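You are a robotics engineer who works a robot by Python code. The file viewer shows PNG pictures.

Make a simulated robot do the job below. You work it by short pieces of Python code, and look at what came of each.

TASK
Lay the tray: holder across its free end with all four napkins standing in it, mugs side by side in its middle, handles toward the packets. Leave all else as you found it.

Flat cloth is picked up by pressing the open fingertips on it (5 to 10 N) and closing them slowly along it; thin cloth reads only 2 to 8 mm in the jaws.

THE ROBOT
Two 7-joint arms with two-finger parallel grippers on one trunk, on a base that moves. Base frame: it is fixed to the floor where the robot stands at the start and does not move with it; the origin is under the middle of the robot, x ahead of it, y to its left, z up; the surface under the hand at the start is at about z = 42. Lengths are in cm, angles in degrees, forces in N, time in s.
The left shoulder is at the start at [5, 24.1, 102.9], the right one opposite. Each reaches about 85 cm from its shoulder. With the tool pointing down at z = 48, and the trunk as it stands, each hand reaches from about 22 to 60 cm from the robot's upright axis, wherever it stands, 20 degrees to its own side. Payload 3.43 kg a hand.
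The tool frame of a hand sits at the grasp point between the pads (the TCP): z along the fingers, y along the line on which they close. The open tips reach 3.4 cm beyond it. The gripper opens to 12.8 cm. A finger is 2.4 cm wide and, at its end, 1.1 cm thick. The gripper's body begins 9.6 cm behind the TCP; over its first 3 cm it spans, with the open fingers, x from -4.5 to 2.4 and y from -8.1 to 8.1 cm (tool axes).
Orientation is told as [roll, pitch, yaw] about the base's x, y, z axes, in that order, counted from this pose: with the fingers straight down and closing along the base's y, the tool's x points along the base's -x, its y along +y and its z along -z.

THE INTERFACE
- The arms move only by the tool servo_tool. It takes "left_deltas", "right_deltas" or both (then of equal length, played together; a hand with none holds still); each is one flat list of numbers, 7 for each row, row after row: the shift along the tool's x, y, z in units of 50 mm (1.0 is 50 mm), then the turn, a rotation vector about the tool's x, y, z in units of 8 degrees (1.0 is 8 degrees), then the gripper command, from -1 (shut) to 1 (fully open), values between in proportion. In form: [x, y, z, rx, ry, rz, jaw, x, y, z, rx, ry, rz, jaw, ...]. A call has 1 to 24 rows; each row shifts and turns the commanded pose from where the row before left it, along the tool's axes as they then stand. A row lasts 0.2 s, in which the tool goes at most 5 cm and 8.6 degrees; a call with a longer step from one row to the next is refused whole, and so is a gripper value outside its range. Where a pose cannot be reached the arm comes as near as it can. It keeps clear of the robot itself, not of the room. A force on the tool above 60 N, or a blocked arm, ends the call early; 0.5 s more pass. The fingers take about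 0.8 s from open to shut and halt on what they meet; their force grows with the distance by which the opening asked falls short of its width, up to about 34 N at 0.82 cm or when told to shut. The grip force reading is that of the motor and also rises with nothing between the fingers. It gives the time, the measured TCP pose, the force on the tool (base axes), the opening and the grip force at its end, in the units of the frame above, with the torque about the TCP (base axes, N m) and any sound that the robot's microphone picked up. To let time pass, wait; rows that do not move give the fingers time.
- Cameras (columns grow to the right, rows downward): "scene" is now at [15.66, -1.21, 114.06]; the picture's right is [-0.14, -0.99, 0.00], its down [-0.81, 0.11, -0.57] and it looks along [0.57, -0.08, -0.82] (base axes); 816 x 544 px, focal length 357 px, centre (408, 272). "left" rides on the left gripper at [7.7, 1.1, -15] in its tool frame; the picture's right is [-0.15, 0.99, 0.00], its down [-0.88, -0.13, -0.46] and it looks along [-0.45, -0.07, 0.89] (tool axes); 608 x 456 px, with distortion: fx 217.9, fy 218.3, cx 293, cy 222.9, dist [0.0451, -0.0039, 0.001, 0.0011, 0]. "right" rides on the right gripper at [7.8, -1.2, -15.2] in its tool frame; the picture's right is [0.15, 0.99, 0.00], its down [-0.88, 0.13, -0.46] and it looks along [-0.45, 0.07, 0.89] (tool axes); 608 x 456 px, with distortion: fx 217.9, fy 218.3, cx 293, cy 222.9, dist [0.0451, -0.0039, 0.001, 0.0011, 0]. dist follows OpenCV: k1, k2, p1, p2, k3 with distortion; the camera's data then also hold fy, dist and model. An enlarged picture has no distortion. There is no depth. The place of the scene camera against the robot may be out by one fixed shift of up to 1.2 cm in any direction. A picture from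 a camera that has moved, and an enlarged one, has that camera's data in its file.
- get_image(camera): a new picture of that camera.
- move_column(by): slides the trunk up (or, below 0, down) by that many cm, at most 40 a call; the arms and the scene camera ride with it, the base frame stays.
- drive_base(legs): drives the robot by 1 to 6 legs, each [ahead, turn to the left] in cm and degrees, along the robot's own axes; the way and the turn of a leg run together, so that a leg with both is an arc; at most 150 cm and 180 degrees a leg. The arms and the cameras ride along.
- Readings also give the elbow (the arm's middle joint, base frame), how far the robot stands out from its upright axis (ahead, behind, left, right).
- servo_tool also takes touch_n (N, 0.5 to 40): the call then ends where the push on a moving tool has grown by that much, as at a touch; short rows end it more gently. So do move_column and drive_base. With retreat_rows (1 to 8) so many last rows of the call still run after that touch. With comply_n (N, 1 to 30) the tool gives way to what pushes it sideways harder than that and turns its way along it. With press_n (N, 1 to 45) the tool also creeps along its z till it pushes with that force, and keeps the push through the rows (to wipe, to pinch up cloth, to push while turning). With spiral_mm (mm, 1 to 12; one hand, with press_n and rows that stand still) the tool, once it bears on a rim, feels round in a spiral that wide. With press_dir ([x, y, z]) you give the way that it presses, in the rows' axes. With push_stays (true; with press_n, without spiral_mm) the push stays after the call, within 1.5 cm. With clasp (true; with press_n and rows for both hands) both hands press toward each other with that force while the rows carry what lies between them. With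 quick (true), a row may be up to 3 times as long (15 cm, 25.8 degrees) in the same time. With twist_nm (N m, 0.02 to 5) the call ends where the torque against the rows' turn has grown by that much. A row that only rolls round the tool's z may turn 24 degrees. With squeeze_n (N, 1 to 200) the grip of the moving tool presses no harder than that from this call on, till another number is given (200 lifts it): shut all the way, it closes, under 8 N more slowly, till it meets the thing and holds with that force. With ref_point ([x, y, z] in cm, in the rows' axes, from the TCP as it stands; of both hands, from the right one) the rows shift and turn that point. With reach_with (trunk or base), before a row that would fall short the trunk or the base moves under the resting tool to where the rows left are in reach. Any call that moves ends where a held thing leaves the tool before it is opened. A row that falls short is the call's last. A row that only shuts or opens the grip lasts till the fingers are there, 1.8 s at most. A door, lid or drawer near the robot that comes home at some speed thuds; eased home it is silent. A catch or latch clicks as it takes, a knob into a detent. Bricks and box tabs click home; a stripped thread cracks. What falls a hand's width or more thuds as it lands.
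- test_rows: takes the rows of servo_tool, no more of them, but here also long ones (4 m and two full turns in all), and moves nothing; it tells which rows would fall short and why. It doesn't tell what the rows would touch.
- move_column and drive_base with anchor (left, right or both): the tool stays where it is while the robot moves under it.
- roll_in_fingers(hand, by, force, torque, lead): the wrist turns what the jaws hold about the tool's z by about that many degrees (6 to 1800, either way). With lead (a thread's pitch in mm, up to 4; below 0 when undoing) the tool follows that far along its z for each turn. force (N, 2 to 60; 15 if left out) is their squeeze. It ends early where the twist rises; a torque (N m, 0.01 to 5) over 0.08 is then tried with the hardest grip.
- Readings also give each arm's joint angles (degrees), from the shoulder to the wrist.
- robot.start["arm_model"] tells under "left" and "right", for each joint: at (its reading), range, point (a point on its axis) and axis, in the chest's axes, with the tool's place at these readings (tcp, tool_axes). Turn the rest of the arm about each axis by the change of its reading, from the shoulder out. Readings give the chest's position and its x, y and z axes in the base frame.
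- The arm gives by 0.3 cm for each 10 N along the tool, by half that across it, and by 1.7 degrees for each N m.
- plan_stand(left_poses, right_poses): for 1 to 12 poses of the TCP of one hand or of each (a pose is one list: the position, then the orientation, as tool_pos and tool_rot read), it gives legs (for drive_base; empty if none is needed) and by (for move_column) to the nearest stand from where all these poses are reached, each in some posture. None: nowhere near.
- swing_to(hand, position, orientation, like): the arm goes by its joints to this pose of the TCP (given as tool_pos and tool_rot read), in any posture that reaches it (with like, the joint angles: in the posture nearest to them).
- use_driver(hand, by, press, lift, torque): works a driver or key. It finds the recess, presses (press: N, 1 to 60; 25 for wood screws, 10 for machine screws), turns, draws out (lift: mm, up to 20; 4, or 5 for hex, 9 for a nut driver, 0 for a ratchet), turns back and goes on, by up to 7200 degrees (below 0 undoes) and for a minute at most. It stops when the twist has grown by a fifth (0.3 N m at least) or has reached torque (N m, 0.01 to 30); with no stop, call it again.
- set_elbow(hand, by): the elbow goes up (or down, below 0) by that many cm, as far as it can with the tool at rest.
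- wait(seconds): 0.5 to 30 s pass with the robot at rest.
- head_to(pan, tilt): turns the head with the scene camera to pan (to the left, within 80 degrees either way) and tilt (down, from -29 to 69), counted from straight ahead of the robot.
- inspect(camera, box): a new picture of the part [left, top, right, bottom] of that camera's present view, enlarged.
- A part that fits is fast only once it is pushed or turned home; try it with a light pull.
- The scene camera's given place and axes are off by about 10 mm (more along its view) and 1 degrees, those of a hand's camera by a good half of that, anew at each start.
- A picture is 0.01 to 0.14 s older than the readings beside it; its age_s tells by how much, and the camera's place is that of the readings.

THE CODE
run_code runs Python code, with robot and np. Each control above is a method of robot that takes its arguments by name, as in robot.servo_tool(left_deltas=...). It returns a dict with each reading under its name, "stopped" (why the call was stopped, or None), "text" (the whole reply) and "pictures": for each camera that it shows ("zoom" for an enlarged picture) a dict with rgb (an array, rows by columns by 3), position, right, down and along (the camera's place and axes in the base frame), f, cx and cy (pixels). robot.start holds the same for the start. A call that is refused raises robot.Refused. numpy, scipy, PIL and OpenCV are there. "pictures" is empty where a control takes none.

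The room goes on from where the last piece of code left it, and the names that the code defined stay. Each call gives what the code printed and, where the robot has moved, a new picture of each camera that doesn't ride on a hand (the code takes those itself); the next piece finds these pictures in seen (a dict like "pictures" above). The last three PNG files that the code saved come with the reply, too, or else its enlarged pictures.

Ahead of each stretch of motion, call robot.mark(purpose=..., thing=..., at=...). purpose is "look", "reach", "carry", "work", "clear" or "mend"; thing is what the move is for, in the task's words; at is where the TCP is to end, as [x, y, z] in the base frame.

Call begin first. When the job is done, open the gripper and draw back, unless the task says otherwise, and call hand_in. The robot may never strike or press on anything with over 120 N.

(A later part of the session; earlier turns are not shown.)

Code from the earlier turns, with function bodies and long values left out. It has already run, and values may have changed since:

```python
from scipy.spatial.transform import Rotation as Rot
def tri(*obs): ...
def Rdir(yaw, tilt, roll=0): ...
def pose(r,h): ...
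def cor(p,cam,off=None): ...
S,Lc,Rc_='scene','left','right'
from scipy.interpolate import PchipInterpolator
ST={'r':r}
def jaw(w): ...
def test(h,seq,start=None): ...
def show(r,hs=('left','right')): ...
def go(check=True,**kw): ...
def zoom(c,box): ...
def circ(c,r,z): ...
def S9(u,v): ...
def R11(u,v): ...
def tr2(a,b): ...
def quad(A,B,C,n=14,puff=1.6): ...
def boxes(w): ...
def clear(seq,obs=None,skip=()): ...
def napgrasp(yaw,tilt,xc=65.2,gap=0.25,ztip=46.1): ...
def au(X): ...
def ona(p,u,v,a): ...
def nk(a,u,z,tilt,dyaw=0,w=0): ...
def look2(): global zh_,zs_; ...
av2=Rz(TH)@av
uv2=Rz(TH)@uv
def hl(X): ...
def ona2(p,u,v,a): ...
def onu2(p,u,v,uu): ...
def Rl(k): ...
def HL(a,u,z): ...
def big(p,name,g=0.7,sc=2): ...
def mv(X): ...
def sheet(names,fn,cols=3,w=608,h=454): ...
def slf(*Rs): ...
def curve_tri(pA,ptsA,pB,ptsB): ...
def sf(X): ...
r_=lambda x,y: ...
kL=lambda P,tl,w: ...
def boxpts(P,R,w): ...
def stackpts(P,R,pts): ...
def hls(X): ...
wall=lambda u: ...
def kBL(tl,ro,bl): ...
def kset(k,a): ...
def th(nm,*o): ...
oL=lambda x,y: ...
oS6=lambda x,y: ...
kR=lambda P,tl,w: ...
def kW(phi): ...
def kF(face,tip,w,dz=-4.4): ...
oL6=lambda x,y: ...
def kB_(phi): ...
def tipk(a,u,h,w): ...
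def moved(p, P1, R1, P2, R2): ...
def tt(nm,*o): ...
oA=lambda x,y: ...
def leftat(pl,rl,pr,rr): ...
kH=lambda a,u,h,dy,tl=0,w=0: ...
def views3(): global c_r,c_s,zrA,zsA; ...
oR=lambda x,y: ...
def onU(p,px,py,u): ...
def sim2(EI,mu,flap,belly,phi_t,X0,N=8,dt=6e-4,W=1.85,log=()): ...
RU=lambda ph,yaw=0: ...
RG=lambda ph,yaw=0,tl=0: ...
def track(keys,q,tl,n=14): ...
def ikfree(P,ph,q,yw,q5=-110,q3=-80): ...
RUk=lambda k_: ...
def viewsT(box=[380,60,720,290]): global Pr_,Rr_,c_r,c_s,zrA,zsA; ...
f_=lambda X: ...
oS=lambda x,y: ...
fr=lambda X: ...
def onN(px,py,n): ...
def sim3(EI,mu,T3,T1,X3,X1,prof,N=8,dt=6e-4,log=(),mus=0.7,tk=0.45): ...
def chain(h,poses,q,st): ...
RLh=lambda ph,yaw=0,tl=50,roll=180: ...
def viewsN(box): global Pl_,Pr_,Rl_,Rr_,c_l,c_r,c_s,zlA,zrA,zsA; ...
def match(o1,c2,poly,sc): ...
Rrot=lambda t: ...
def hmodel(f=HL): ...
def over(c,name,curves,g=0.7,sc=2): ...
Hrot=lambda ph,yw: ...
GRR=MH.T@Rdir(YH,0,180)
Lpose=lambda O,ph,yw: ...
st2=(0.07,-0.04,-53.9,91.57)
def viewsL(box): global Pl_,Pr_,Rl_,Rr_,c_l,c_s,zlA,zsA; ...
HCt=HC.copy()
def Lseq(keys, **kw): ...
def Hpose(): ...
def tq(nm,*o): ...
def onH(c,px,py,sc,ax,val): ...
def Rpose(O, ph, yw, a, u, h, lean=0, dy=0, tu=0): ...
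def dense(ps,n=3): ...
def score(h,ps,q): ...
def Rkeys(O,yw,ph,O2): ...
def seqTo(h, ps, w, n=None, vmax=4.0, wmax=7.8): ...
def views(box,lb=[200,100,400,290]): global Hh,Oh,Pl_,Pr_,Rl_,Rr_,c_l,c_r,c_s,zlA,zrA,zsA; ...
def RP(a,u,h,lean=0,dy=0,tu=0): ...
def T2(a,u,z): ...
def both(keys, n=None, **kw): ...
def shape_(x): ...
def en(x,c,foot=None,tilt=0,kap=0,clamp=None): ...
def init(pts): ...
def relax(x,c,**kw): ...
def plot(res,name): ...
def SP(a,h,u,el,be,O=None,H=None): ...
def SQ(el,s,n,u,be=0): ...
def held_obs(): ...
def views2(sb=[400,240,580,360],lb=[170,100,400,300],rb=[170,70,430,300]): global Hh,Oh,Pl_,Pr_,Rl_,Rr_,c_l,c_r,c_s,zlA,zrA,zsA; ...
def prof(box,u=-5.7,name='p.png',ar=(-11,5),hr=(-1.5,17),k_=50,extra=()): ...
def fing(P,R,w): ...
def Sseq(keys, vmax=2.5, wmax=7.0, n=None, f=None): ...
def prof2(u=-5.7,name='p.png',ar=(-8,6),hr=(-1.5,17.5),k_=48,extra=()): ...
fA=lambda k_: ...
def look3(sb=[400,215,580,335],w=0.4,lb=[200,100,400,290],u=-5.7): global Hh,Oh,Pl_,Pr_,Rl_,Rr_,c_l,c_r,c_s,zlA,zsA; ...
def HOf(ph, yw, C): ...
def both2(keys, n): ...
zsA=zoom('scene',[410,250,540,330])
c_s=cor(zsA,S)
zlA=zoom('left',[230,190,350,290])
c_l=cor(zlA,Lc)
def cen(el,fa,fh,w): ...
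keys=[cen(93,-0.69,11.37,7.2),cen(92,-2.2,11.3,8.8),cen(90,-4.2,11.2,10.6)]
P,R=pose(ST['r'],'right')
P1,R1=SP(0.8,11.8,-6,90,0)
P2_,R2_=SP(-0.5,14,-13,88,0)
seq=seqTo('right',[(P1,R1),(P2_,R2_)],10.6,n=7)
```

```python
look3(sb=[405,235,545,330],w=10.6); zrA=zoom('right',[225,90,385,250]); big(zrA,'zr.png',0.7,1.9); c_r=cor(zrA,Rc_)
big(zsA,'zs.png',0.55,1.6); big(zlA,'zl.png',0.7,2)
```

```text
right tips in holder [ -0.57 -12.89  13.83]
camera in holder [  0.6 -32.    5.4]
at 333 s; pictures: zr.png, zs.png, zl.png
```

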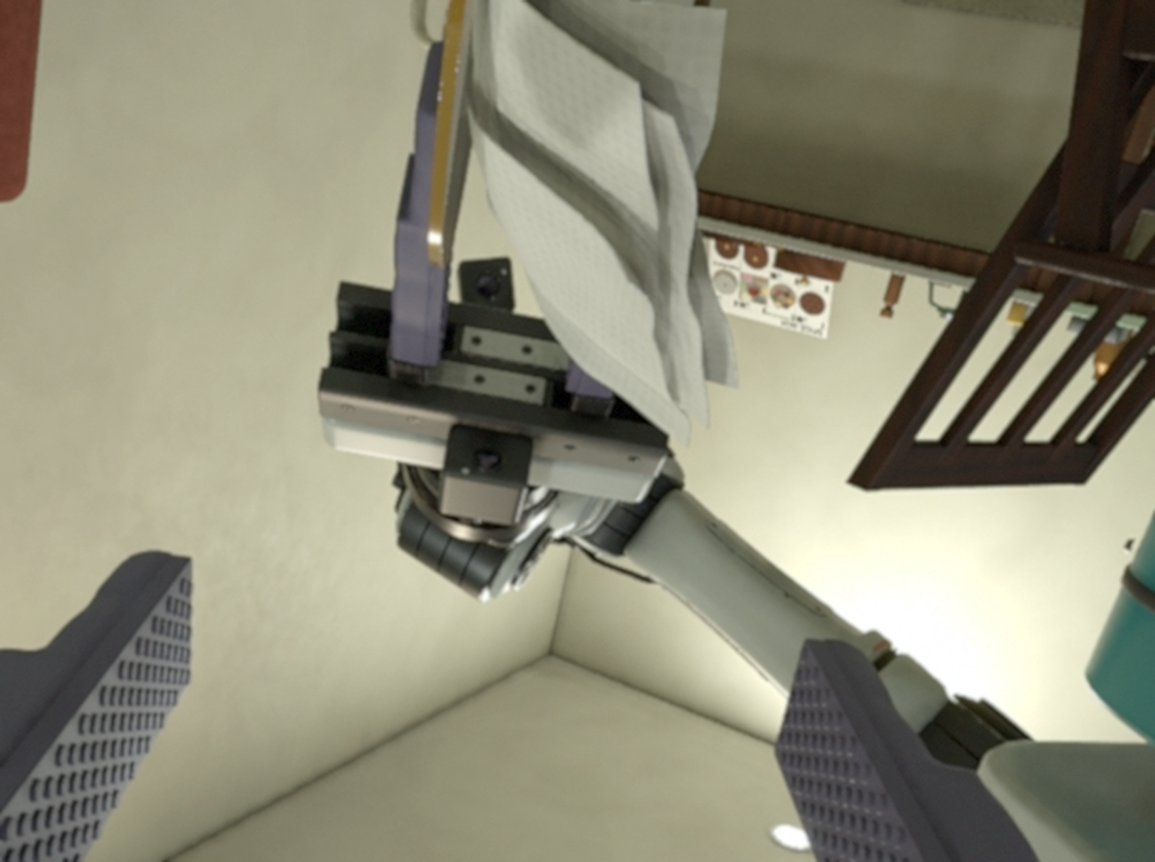

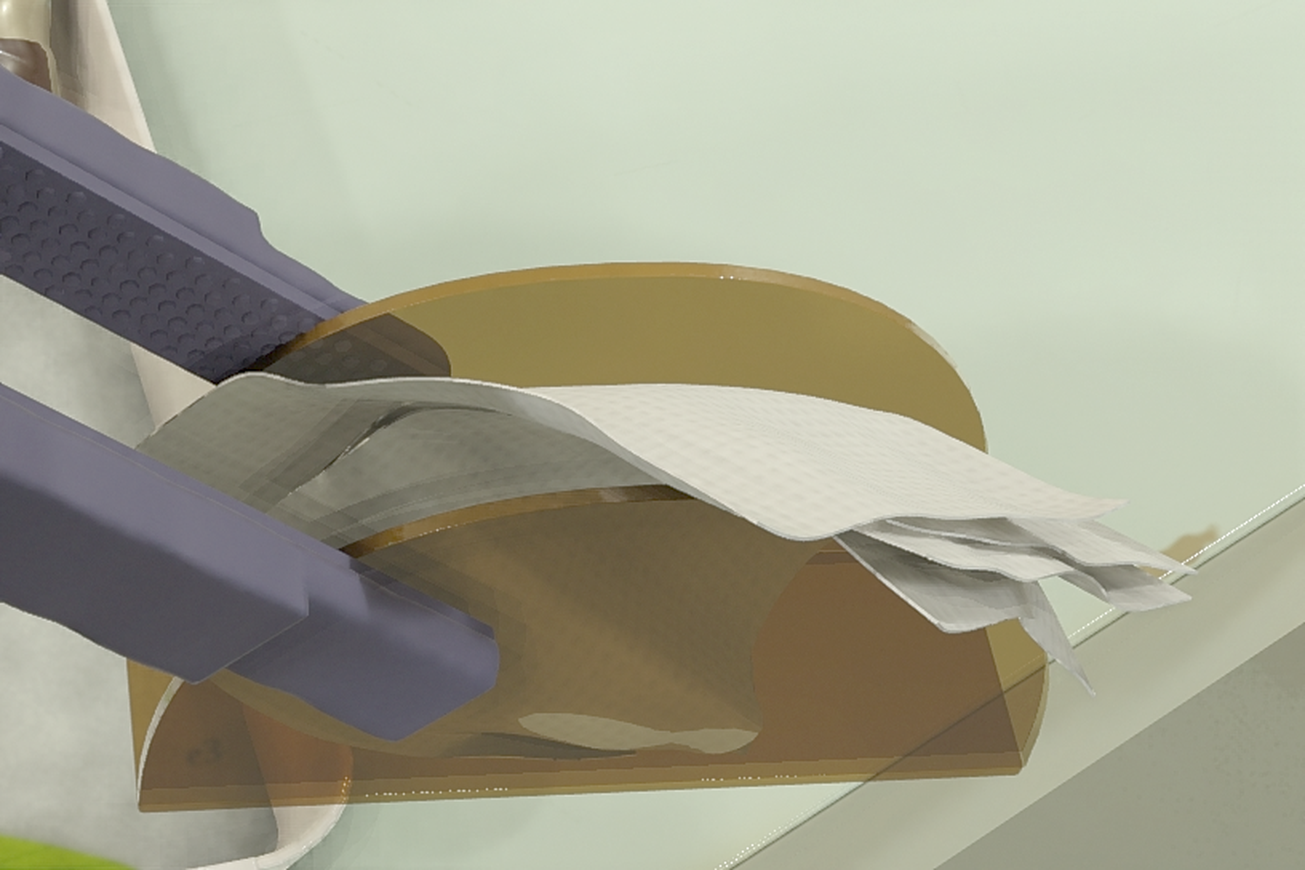

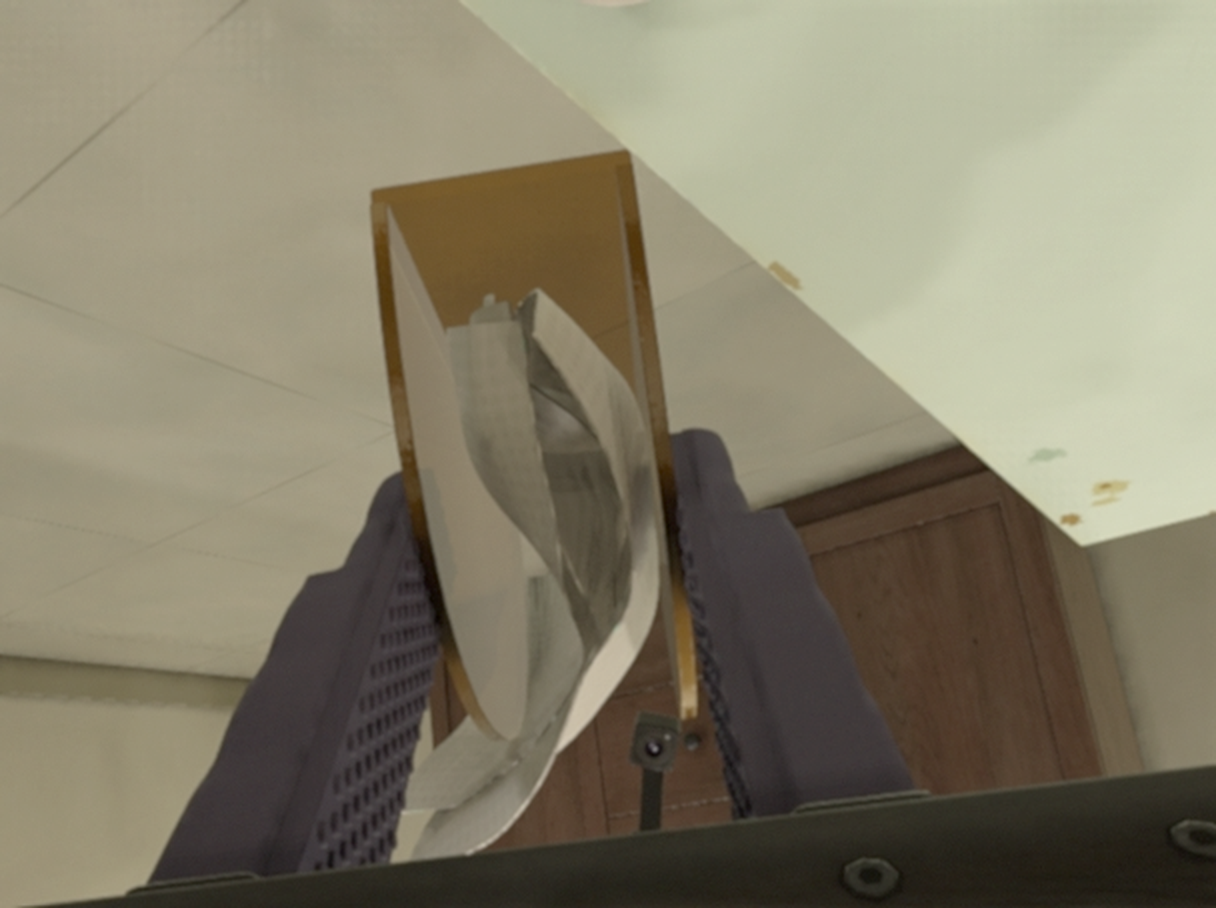

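```python
for nm,s_,r_ in (('far up',(800,540),(688,443)),('far low',(1127,500),(657,272)),('3 low',(1195,573),(640,82)),('2 low',(1190,598),(671,118)),('1 low',(1094,694),(725,10)),('1 up',(948,632),(738,386)),('2 up',(1030,582),(708,427)),('2 up b',(880,522),(708,427))):
    tq(nm,oS(*s_),oR(*r_))
print(onH(c_s,760,735,1.6,2,0.6),onH(c_l,538,290,2,2,0.5),onH(c_l,490,296,2,2,0.5),onH(c_l,447,328,2,2,0.5))
z1=zoom('right',[200,0,420,200]); big(z1,'a1.png',0.7,2)
```

```text
far up [-5.08 -0.65 12.16] [0.19, 0.19]
far low [-2.17 -7.15  7.79] [0.22, 0.22]
3 low [-1.15 -9.37  4.57] [0.05, 0.05]
2 low [-1.87 -8.97  4.98] [0.07, 0.07]
1 low [-2.5  -7.71  3.16] [0.05, 0.05]
1 up [-5.45 -3.06 10.13] [0.14, 0.14]
2 up [-4.95 -4.15 10.88] [0.32, 0.32]
2 up b [-4.93 -1.94 11.6 ] [0.19, 0.19]
[-1.54 -2.84  0.6 ] [0.43 4.27 0.5 ] [-0.54  4.33  0.5 ] [-1.64  3.36  0.5 ]
at 333 s; pictures: a1.png
```

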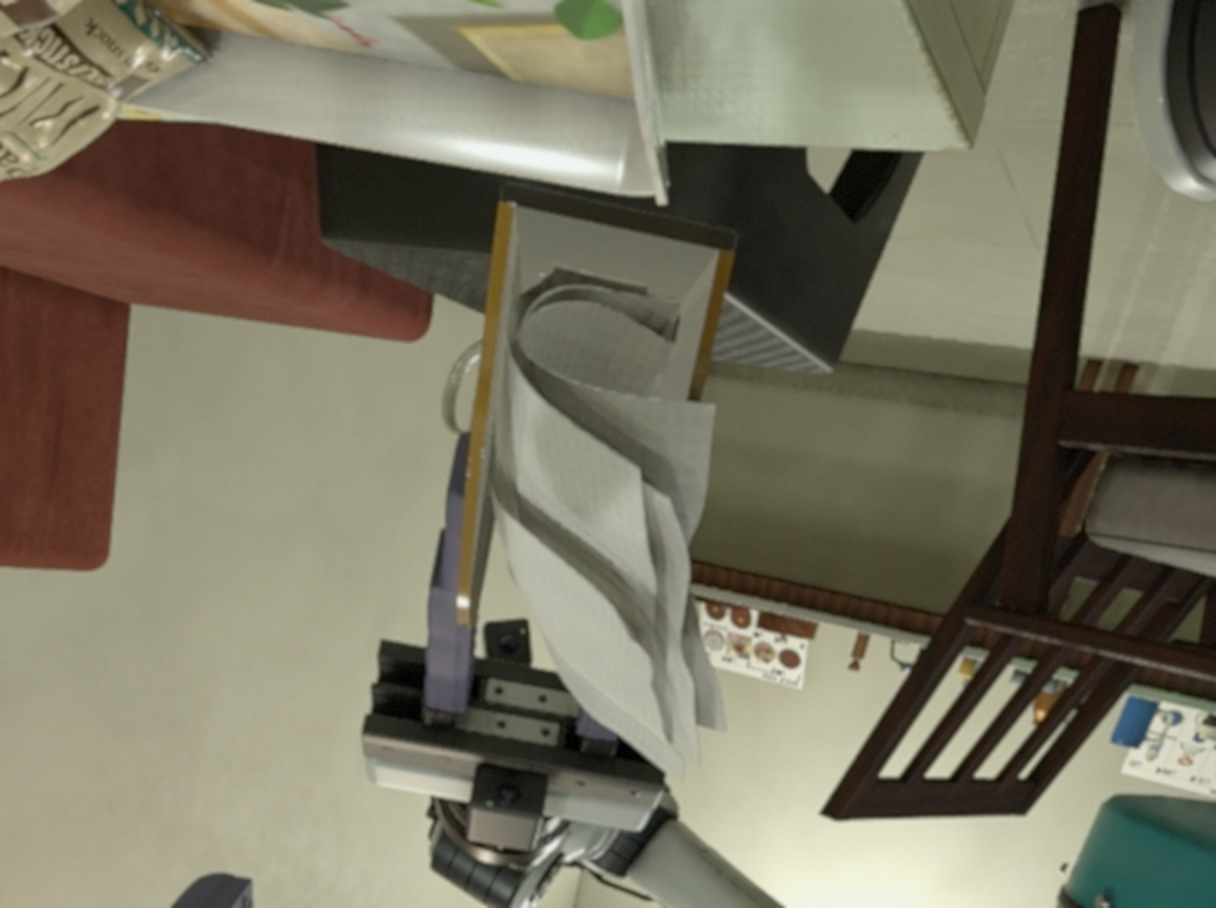

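```python
Oh,Hh=Hpose(); print(Oh,hl(Oh))
K=np.array([list(Oh)+[0,-10],list(HCt-2.6*av2-3.6*uv2+[0,0,9.0])+[0,-3],list(HCt+0.2*uv2+[0,0,4.8])+[0,0],list(HCt+0.2*uv2+[0,0,0.7])+[0,0]])
s=np.r_[0,np.cumsum(np.linalg.norm(np.diff(K[:,:3],axis=0),axis=1))]; n=18; t=np.arange(1,n+1)/n; t=0.85*t*t*(3-2*t)+0.15*t
Q=PchipInterpolator(s,K)(t*s[-1]); sl=[(*Lpose(q[:3],q[3],q[4]),-1.0) for q in Q]
print(clear(sl,skip=('holder',))); print([hl(q[:3]).round(1).tolist() for q in Q])
robot.mark(purpose='carry',thing='holder',at=Lpose(HCt+0.2*uv2,0,0)[0].round(1).tolist())
r=go(left=sl)
look3(sb=[300,245,450,345],w=10.6); zrA=zoom('right',[150,0,450,225]); big(zrA,'zr.png',0.7,1.9); big(zsA,'zs.png',0.55,1.6); big(zlA,'zl.png',0.7,2)
```

```text
[ 28.87393568 -38.49728632  52.64014135] [ -7.12 -13.73  10.54]
{'packets': (14.93, 'tip+1', 17), 'rim': (3.77, 'fing-1', 17), 'table': (4.69, 'tip-1', 17), 'stool': (5.18, 'cam', 17), 'mugs': (16.04, 'cam', 15)}
[[-7.0, -13.4, 10.5], [-6.7, -12.7, 10.5], [-6.4, -11.7, 10.5], [-5.9, -10.6, 10.4], [-5.4, -9.3, 10.3], [-4.8, -7.9, 10.1], [-4.2, -6.5, 9.8], [-3.5, -5.2, 9.5], [-2.8, -3.9, 9.1], [-2.0, -2.6, 8.5], [-1.1, -1.3, 7.5], [-0.3, -0.3, 6.2], [-0.0, 0.2, 5.0], [-0.0, 0.2, 3.9], [-0.0, 0.2, 2.8], [-0.0, 0.2, 1.8], [-0.0, 0.2, 1.1], [-0.0, 0.2, 0.7]]
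t 337.2 stopped None chest [0.03, 0.08, 90.89] base [0.02, -0.37, -53.9]
left [43.85, -24.46, 49.96] [-0.3, -47.9, -116.5] F [-0.2, -0.1, -0.6] T [0.01, 0.0, -0.01] open 4.51 grip 27.3 q [42.5, 64.4, -77.1, 98.0, 111.4, -26.0, -61.5]
["left joints allow a turn about the tool's z of: [110.0, -270.0]"]
right tips in holder [ -9.86 -26.52  23.63]
camera in holder [-11.8 -45.6  15.1]
at 337 s; pictures: scene, zr.png, zs.png, zl.png
```

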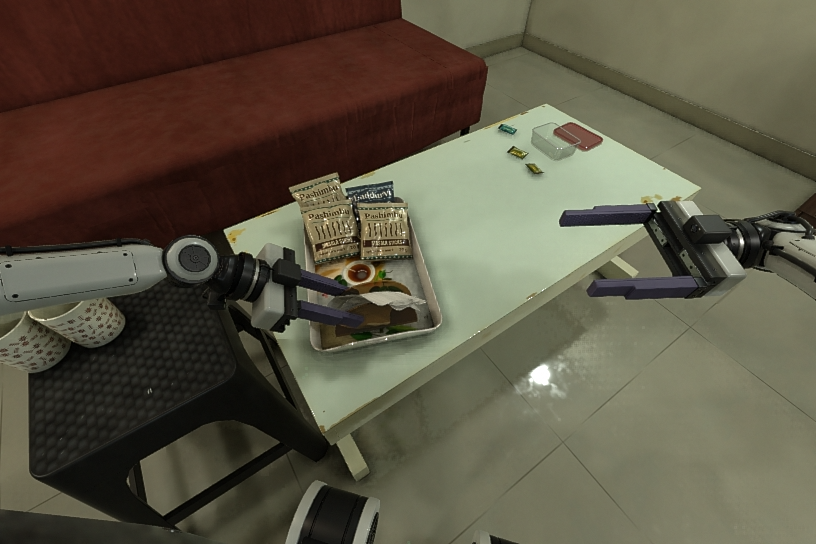

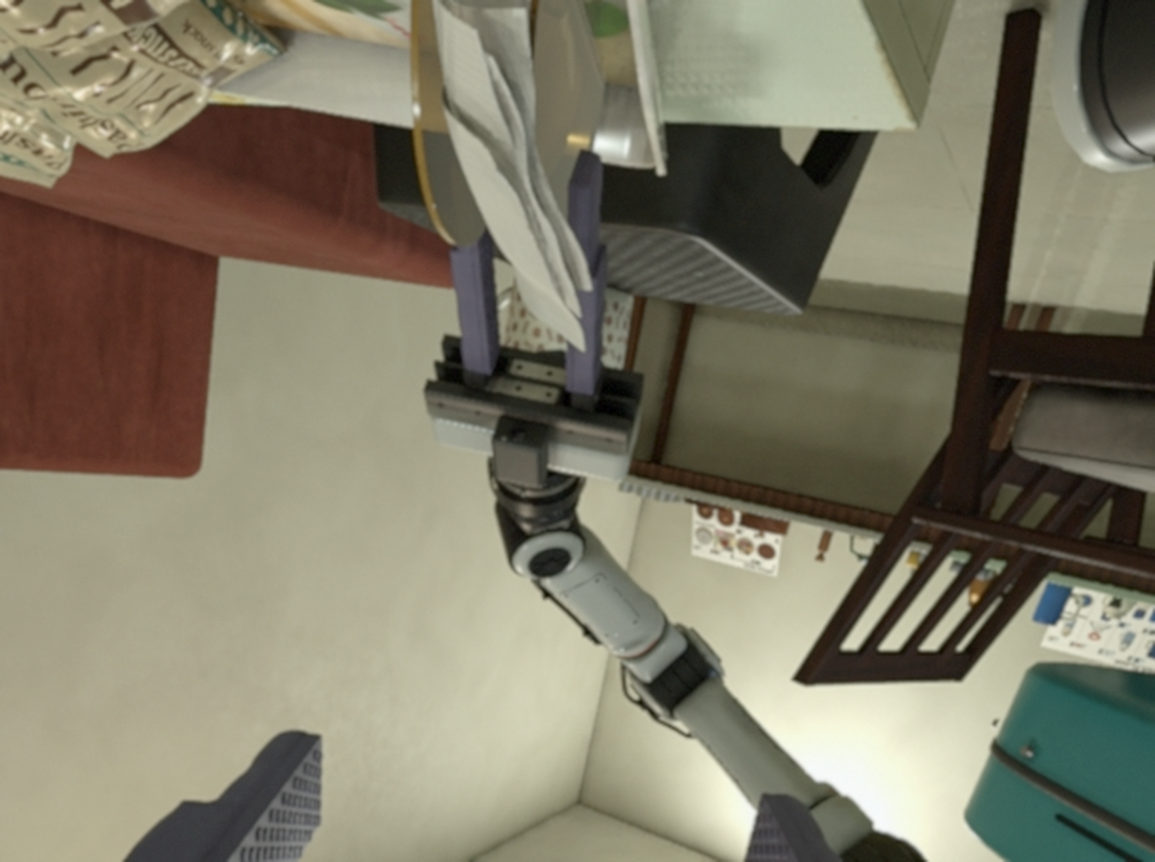

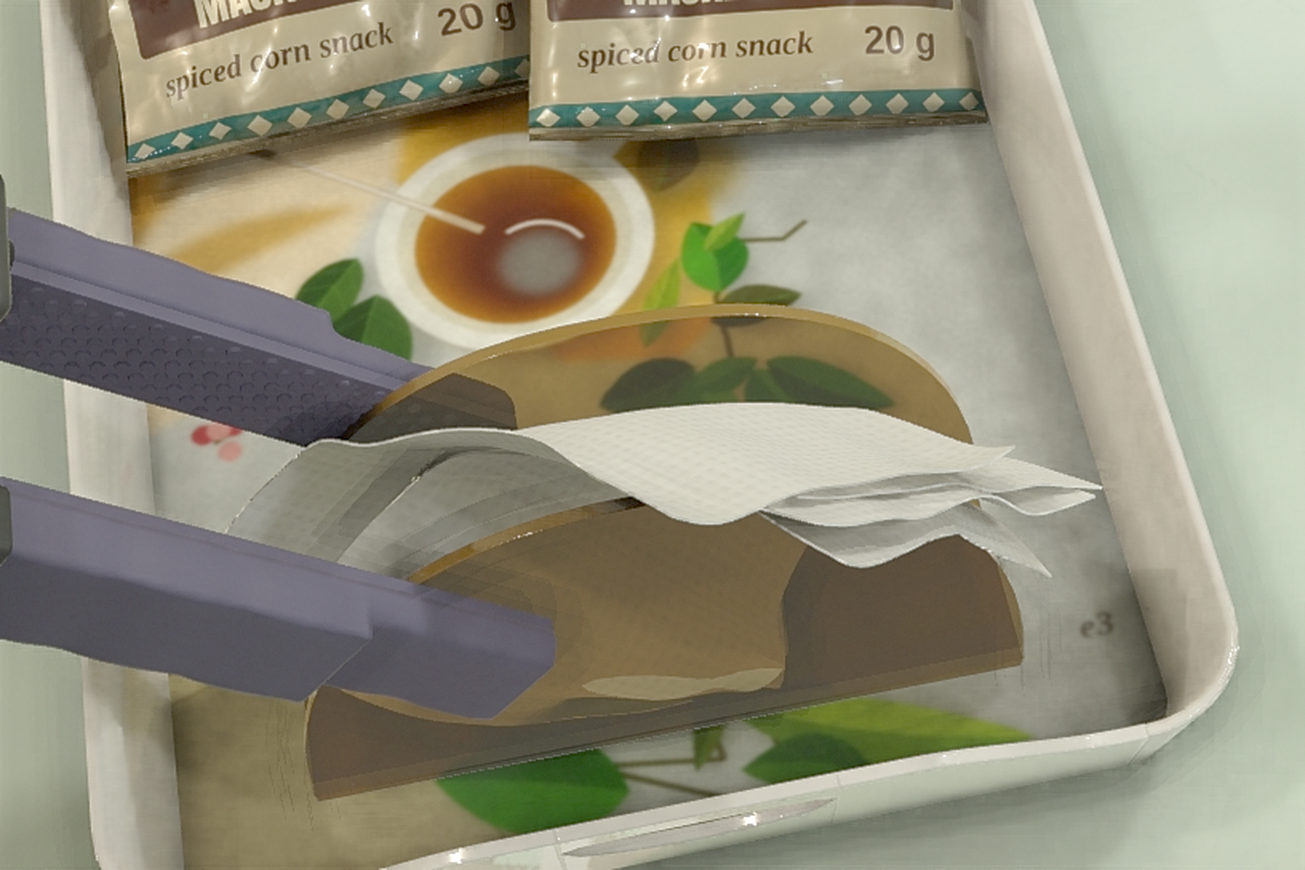

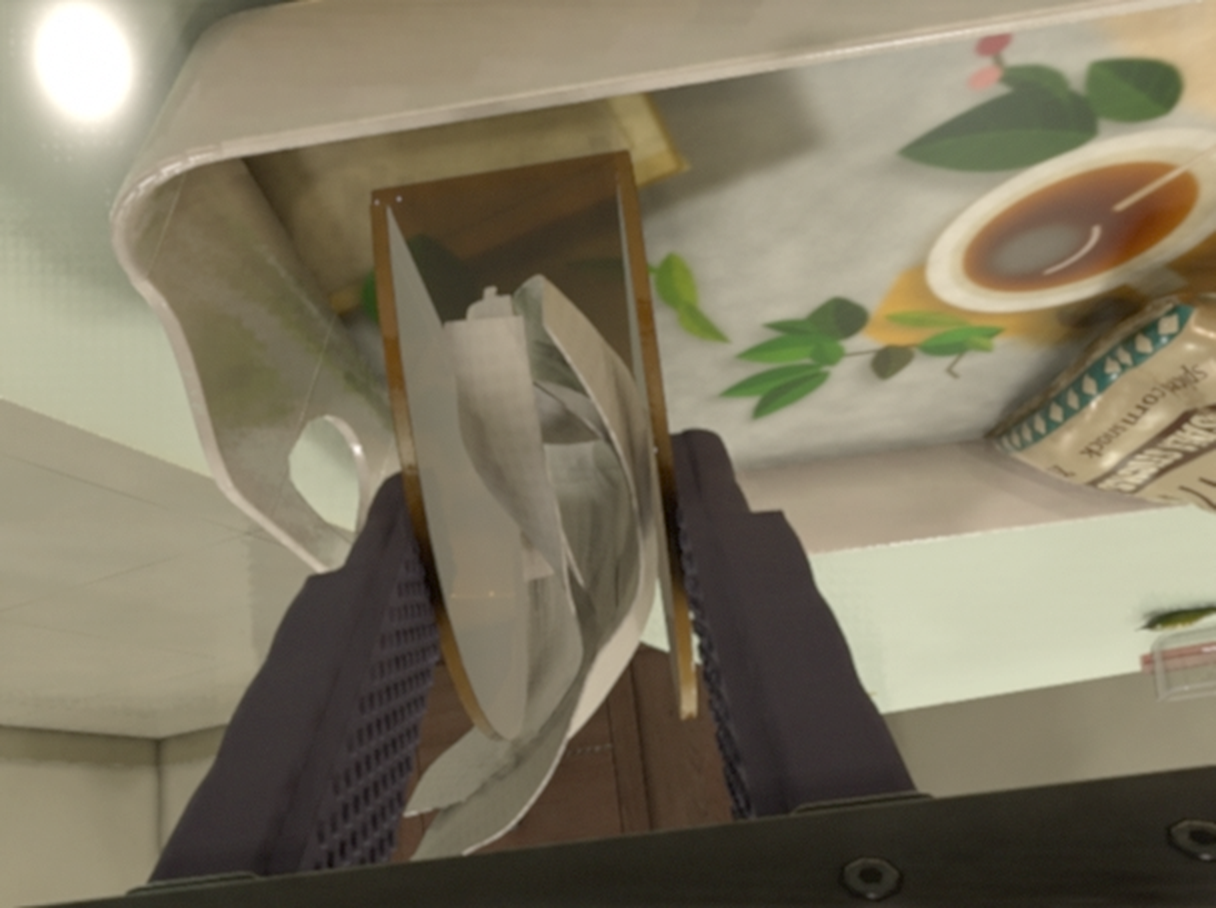

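```python
HCf=HCt+0.2*uv2
P,R=Lpose(HCf,0,0); P0,_=pose(ST['r'],'left')
robot.mark(purpose='carry',thing='holder',at=P.round(1).tolist())
r=go(left=[(P+[0,0,dz],R,-1.0) for dz in (0.45,0.2,0.0,-0.15)],touch_n=3)
Oh,Hh=Hpose(); print(hl(Oh))
zsA=zoom('scene',[320,260,440,340]); big(zsA,'zs.png',0.55,1.6); c_s=cor(zsA,S)
zlA=zoom('left',[210,140,370,290]); big(zlA,'zl.png',0.7,2); c_l=cor(zlA,Lc)
zrA=zoom('right',[240,0,340,110]); big(zrA,'zr.png',0.7,1.9); c_r=cor(zrA,Rc_)
```

```text
t 338.6 stopped stopped in row 4 (left hand): the force on the tool changed by as much as was asked; the commanded pose now lies on the row's line, as far along as the tool got chest [0.02, 0.08, 90.87] base [0.02, -0.37, -53.9]
left [43.7, -24.52, 49.22] [-0.4, -48.4, -115.9] F [0.2, 0.4, 0.4] T [0.03, -0.04, -0.01] open 4.51 grip 27.7 q [41.2, 63.8, -76.6, 97.2, 112.1, -25.2, -62.5]
["left joints allow a turn about the tool's z of: [110.0, -270.0]", "stopped in row 4 (left hand): the force on the tool changed by as much as was asked; the commanded pose now lies on the row's line, as far along as the tool got"]
[-0.08  0.04  0.1 ]
at 339 s; pictures: scene, zs.png, zl.png, zr.png
```

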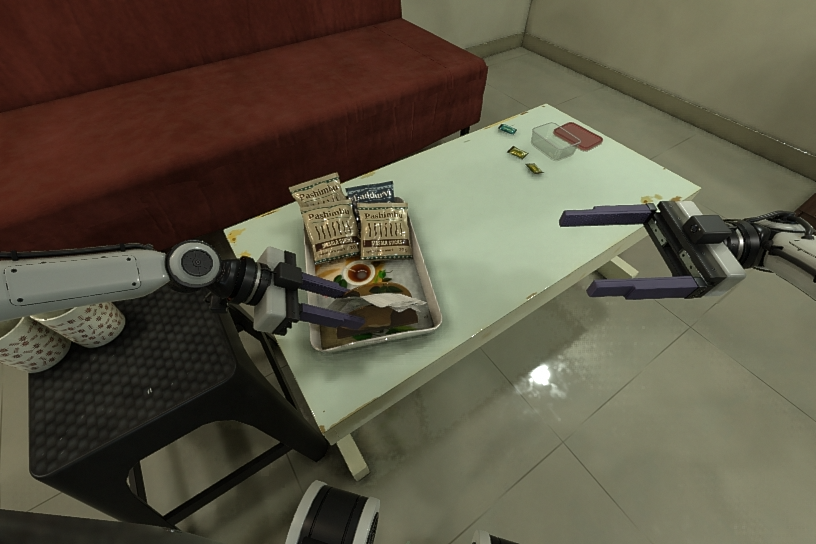

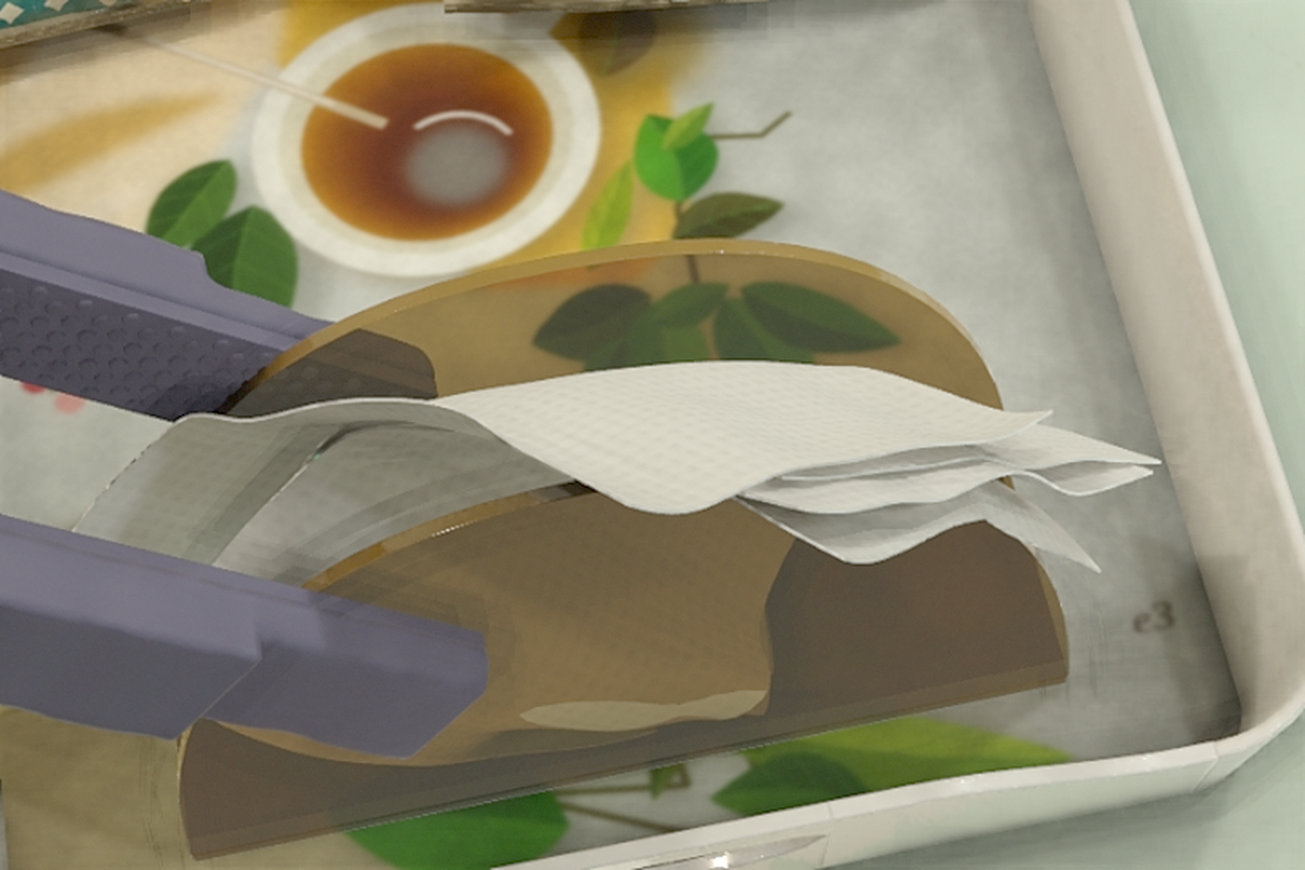

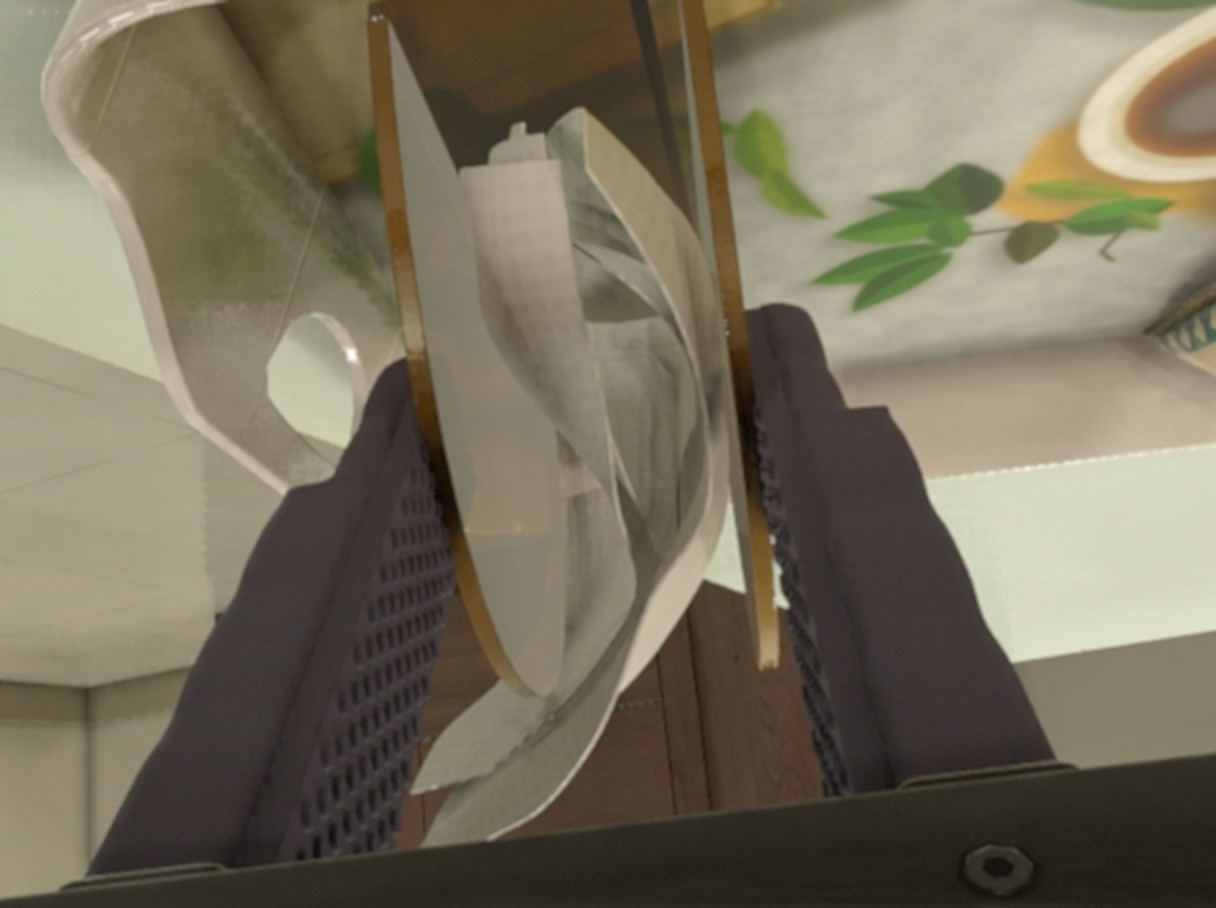

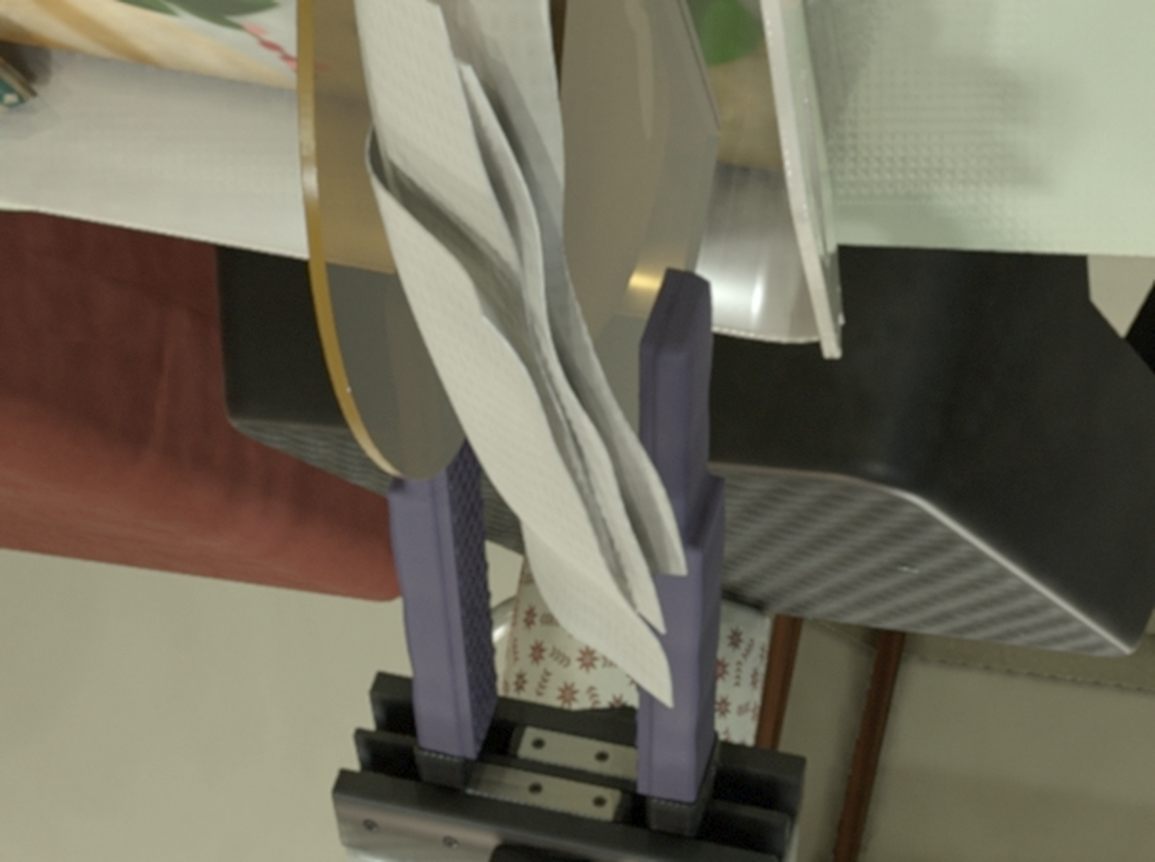

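```python
def epi(c1,p1,sc1,c2,p2,sc2): X,e=tri((c1,p1[0]/sc1,p1[1]/sc1),(c2,p2[0]/sc2,p2[1]/sc2)); return ((X-Oh)@Hh).round(2),e
for nm,r_,ss in (('far A',(672,705),[(620,500),(660,513),(700,511),(735,495)]),('2 A',(664,633),[(750,497),(785,508),(845,513)]),('1 A',(686,573),[(848,563),(870,563)]),('far B',(483,317),[(1050,411)]),('3 B',(440,6),[(1160,461)]),('2 B',(471,66),[(1153,473)])):
    for s_ in ss: print(nm,s_,epi(c_s,s_,1.6,c_r,r_,1.9))
print('1 A left',epi(c_s,(848,563),1.6,c_l,(412,793),2),epi(c_r,(686,573),1.9,c_l,(412,793),2))
print(GRR)
```

```text
far A (620, 500) (array([-4.37,  0.19, 12.37]), [0.14, 0.14])
far A (660, 513) (array([-4.56, -0.35, 12.35]), [0.25, 0.25])
far A (700, 511) (array([-4.67, -0.9 , 12.38]), [0.27, 0.27])
far A (735, 495) (array([-4.68, -1.42, 12.46]), [0.17, 0.17])
2 A (750, 497) (array([-4.18, -1.69, 11.32]), [0.04, 0.04])
2 A (785, 508) (array([-4.36, -2.17, 11.31]), [0.14, 0.14])
2 A (845, 513) (array([-4.57, -3.01, 11.35]), [0.22, 0.22])
1 A (848, 563) (array([-4.78, -2.98, 10.29]), [0.21, 0.21])
1 A (870, 563) (array([-4.86, -3.29, 10.32]), [0.23, 0.23])
far B (1050, 411) (array([-1.18, -6.99,  7.71]), [0.19, 0.19])
3 B (1160, 461) (array([-0.47, -9.11,  4.44]), [0.17, 0.17])
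2 B (1153, 473) (array([-1.  , -8.83,  4.99]), [0.18, 0.18])
1 A left (array([-4.93, -2.96, 10.14]), [0.0, 0.0]) (array([-4.38, -1.22, 10.23]), [0.1, 0.1])
[[ 2.55078078e-17  1.00000000e+00  0.00000000e+00]
 [ 1.00000000e+00  7.54432176e-17  0.00000000e+00]
 [ 0.00000000e+00  0.00000000e+00 -1.00000000e+00]]
at 339 s; pictures: none, as the robot has not moved
```

```python
def UP(a,u,h,tau,sg):
    t=np.radians(tau); z=np.array([0,np.sin(t),-np.cos(t)]); x=np.array([sg,0,0.]); R=Hh@np.c_[x,np.cross(z,x),z]
    return Oh+Hh@np.array([a,u,h])-3.4*R[:,2],R
q0=ST['r']['right_joint angles']; Pn,Rn=pose(ST['r'],'right')
for sg in (1,-1):
    print(sg,np.degrees(Rot.from_matrix(Rn.T@UP(0,0,0,12,sg)[1]).magnitude()))
    chain('right',[UP(-0.3,-14,8,12,sg),UP(-0.3,-9,1.3,12,sg),UP(-0.3,-4,1.3,12,sg)],q0,st2)
    print(clear([(*UP(-0.3,u,h,12,sg),-1) for u,h in ((-12,4.2),(-10.5,3.6),(-9,1.3),(-4,1.3))],held_obs()))
```

```text
1 117.64474704616127
    [35.0, -42.0, 54.0] [90.0, -11.0, -139.0, 41.0, -35.0, 59.0, 5.0] 0.0 [7.0, -39.0, 90.0]
    [37.0, -38.0, 47.0] [77.0, -20.0, -141.0, 24.0, -37.0, 60.0, 5.0] 0.0 [9.0, -34.0, 83.0]
    [39.0, -33.0, 47.0] [68.0, -21.0, -104.0, 22.0, -80.0, 66.0, 14.0] 0.14 [9.0, -32.0, 81.0]
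{'holder': (0.4, 'fing-1', 3), 'left': (4.75, 'fing-1', 3), 'table': (1.3, 'tip+1', 3), 'rim': (0.47, 'tip+1', 1), 'packets': (12.63, 'tip+1', 2)}
-1 110.05101103665791
    [35.0, -42.0, 54.0] [76.0, -21.0, -145.0, 4.0, -27.0, 77.0, 170.0] 2.66 [9.0, -33.0, 83.0]
    [37.0, -38.0, 47.0] [70.0, -21.0, -145.0, 9.0, -27.0, 66.0, 170.0] 3.57 [9.0, -32.0, 80.0]
    [39.0, -33.0, 47.0] [73.0, -21.0, -145.0, 17.0, -24.0, 61.0, 170.0] 6.03 [9.0, -33.0, 81.0]
{'holder': (0.4, 'fing-1', 3), 'left': (4.75, 'fing+1', 3), 'table': (1.3, 'tip-1', 3), 'rim': (0.47, 'tip-1', 1), 'packets': (12.63, 'tip-1', 2)}
at 339 s; pictures: none, as the robot has not moved
```

```python
for tau in (22,32):
    print(tau); chain('right',[UP(-0.3,-12,7,tau,1),UP(-0.3,-8,1.3,tau,1),UP(-0.3,-2,1.3,tau,1)],q0,st2)
    seq=seqTo('right',[UP(-1.5,-17,12,tau+15,1),UP(-0.3,-11.5,5.5,tau,1),UP(-0.3,-7.5,1.6,tau,1),UP(-0.3,-2,1.4,tau,1)],[10.6,3,0,0,0],wmax=8.2)
    print(len(seq),test('right',seq),clear(seq,held_obs()))
```

```text
22
    [35.0, -41.0, 52.0] [85.0, -9.0, -136.0, 35.0, -28.0, 61.0, -4.0] 0.0 [6.0, -39.0, 87.0]
    [37.0, -37.0, 47.0] [72.0, -19.0, -137.0, 15.0, -29.0, 64.0, -7.0] 0.01 [8.0, -34.0, 81.0]
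    [40.0, -32.0, 47.0] [68.0, -21.0, -109.0, 17.0, -63.0, 64.0, 3.0] 0.15 [9.0, -32.0, 80.0]
20 right hand would fall short: row 2, 3, 4, 5, 6, 7, 8, 9, 10, 12, 13, 14, 15, 19, 20 (row 2: joint 6 at its end (1 is at the shoulder); short by 0.5 cm and 7.0 degrees; the last pose is in reach with the trunk moved by -5.0 cm; with reach_with the robot looks for a place from which the rows are in reach) {'holder': (0.4, 'fing-1', 18), 'left': (3.47, 'fing-1', 19), 'table': (1.21, 'tip+1', 19), 'rim': (1.01, 'tip+1', 16), 'packets': (12.72, 'tip+1', 16)}
32
    [35.0, -42.0, 52.0] [79.0, -9.0, -136.0, 22.0, -18.0, 69.0, -15.0] 0.0 [6.0, -39.0, 84.0]
    [37.0, -38.0, 46.0] [68.0, -17.0, -137.0, 8.0, -18.0, 69.0, -17.0] 0.81 [7.0, -34.0, 79.0]
    [39.0, -33.0, 46.0] [66.0, -21.0, -122.0, 9.0, -36.0, 66.0, -11.0] 0.56 [9.0, -31.0, 79.0]
20 right hand would fall short: row 2, 3, 4, 5, 6, 7, 8, 9, 10, 11, 12, 13, 14, 15 (row 2: joint 6 at its end (1 is at the shoulder); short by 0.5 cm and 7.0 degrees; the last pose is in reach with the trunk moved by -5.0 cm; with reach_with the robot looks for a place from which the rows are in reach) {'holder': (0.4, 'fing-1', 18), 'left': (4.17, 'fing-1', 19), 'table': (1.04, 'tip+1', 19), 'rim': (0.91, 'tip+1', 16), 'packets': (12.23, 'cam', 19)}
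at 339 s; pictures: scene
```

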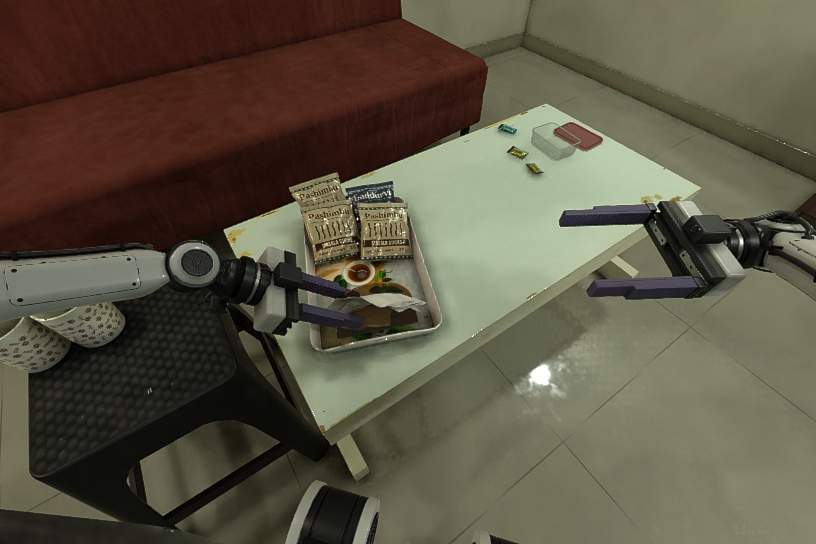

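```python
st3=(0.07,-0.04,-53.9,84.9)
print('left hold'); chain('left',[pose(ST['r'],'left')],ST['r']['left_joint angles'],st3)
print('right')
chain('right',[UP(-1.5,-17,12,35,1),UP(-0.3,-12,7,20,1),UP(-0.3,-8,1.3,20,1),UP(-0.3,-2,1.3,20,1)],q0,st3)
print('mugs')
for yw in (-58,122):
    chain('left',[(np.array([68.85,9.9,z]),Rdir(yw,0,0)) for z in (62,52.5)]+[(np.array([70.05,18.3,z]),Rdir(yw,0,0)) for z in (62,52.5)]+[(T2(60,u,z),Rdir(yw-22,0,0)) for u,z in ((-5.8,60),(-5.8,49),(3.6,49))],ST['r']['left_joint angles'],st3); print()
```

```text
left hold
    [44.0, -25.0, 49.0] [47.0, 69.0, -76.0, 106.0, 107.0, -28.0, -51.0] 0.0 [51.0, 19.0, 77.0]
right
    [32.0, -46.0, 57.0] [93.0, 6.0, -125.0, 42.0, -25.0, 73.0, -10.0] 0.0 [0.0, -44.0, 86.0]
    [35.0, -41.0, 52.0] [95.0, -6.0, -133.0, 46.0, -32.0, 62.0, 4.0] 0.0 [5.0, -40.0, 86.0]
    [37.0, -37.0, 47.0] [87.0, -12.0, -134.0, 40.0, -33.0, 59.0, 4.0] 0.0 [7.0, -38.0, 82.0]
    [40.0, -32.0, 47.0] [87.0, -18.0, -134.0, 39.0, -33.0, 57.0, 10.0] 0.0 [9.0, -35.0, 82.0]
mugs
    [69.0, 10.0, 62.0] [47.0, 100.0, -53.0, 89.0, 97.0, -85.0, -13.0] 0.0 [46.0, 30.0, 88.0]
    [69.0, 10.0, 52.0] [41.0, 95.0, -62.0, 87.0, 96.0, -70.0, -13.0] 0.0 [48.0, 28.0, 86.0]
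    [70.0, 18.0, 62.0] [46.0, 108.0, -61.0, 83.0, 104.0, -78.0, -27.0] 0.0 [44.0, 32.0, 91.0]
    [70.0, 18.0, 52.0] [42.0, 102.0, -71.0, 81.0, 105.0, -64.0, -28.0] 0.0 [46.0, 30.0, 89.0]
    [47.0, -38.0, 60.0] [85.0, 23.0, -83.0, 64.0, 83.0, -93.0, 15.0] 0.0 [48.0, -8.0, 82.0]
    [47.0, -38.0, 49.0] [75.0, 20.0, -86.0, 58.0, 79.0, -82.0, 12.0] 0.0 [47.0, -8.0, 77.0]
    [52.0, -29.0, 49.0] [73.0, 38.0, -86.0, 76.0, 79.0, -81.0, 13.0] 0.0 [51.0, 0.0, 78.0]

    [69.0, 10.0, 62.0] [36.0, 102.0, -45.0, 104.0, 90.0, -80.0, -170.0] 7.1 [46.0, 30.0, 90.0]
    [69.0, 10.0, 52.0] [1.0, 104.0, -33.0, 101.0, 90.0, -56.0, -170.0] 6.05 [48.0, 27.0, 91.0]
    [70.0, 18.0, 62.0] [31.0, 115.0, -54.0, 108.0, 90.0, -65.0, -170.0] 10.78 [43.0, 31.0, 95.0]
    [70.0, 18.0, 52.0] [1.0, 114.0, -50.0, 104.0, 90.0, -38.0, -170.0] 8.91 [46.0, 26.0, 96.0]
    [47.0, -38.0, 60.0] [78.0, 21.0, -70.0, 64.0, 73.0, -99.0, -167.0] 0.01 [47.0, -8.0, 80.0]
    [47.0, -38.0, 49.0] [69.0, 19.0, -73.0, 58.0, 68.0, -87.0, -170.0] 0.0 [46.0, -8.0, 75.0]
    [52.0, -29.0, 49.0] [65.0, 36.0, -72.0, 76.0, 70.0, -88.0, -169.0] 0.0 [50.0, 1.0, 74.0]
at 339 s; pictures: none, as the robot has not moved
```

```python
robot.mark(purpose='mend',thing='napkins',at=(pose(ST['r'],'right')[0]-[0,0,6]).round(1).tolist())
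r=robot.move_column(by=-6,anchor='left'); ST['r']=r; show(r,['left','right'])
Oh,Hh=Hpose(); print(hl(Oh),((pose(r,'right')[0]-Oh)@Hh).round(1))
def UP2(a,u,h,tau,yw):
    # yw: 0 = camera trailing, 90 = camera to the far side
    t=np.radians(tau); z=np.array([0,np.sin(t),-np.cos(t)]); x0=np.array([0,-np.cos(t),-np.sin(t)]); x=np.cos(np.radians(yw))*x0+np.sin(np.radians(yw))*np.array([1.,0,0]); R=Hh@np.c_[x,np.cross(z,x),z]
    return Oh+Hh@np.array([a,u,h])-3.4*R[:,2],R
ob=held_obs()
nap=[np.array(p)*(1-t)+np.array(q)*t for p,q in (((-4.9,-3,10.2),(-2.5,-7.7,3.2)),((-4.4,-2.3,11.3),(-1.2,-9,4.8)),((-4.5,-0.4,12.3),(-1.6,-7.1,7.8))) for t in np.linspace(0,1,12)]
ob['nap']=Oh+np.array(nap)@Hh.T
seq=seqTo('right',[UP2(-7,-21,14,58,25),UP2(-2.5,-16,10,33,68),UP2(-0.3,-11.6,4.6,18,90)],[10.5,5,0.5,0],wmax=8.2)
print(len(seq),test('right',seq),clear(seq,ob))
```

```text
t 340.2 stopped None chest [-0.12, 0.04, 84.74] base [0.02, -0.37, -53.9]
left [43.74, -24.34, 49.36] [-0.6, -48.3, -115.7] F [-0.2, -0.1, -0.8] T [0.05, -0.04, 0.03] open 4.51 grip 27.6 q [48.1, 69.8, -77.3, 106.0, 107.4, -28.5, -51.6]
right [18.74, -51.13, 60.55] [-95.7, -87.6, 149.1] F [0.3, -0.3, -0.1] T [-0.01, 0.03, 0.0] open 10.55 grip 0.1 q [68.8, 17.7, -120.4, 11.7, 20.9, 112.8, 58.4]
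[-0.14  0.23  0.23] [-10.7 -29.8  18. ]
17 every row is in reach {'holder': (3.69, 'tip-1', 16), 'left': (12.58, 'tip-1', 16), 'table': (4.65, 'tip+1', 16), 'rim': (1.46, 'tip+1', 16), 'packets': (13.2, 'tip-1', 16), 'nap': (1.56, 'tip-1', 16)}
at 340 s; pictures: scene
```

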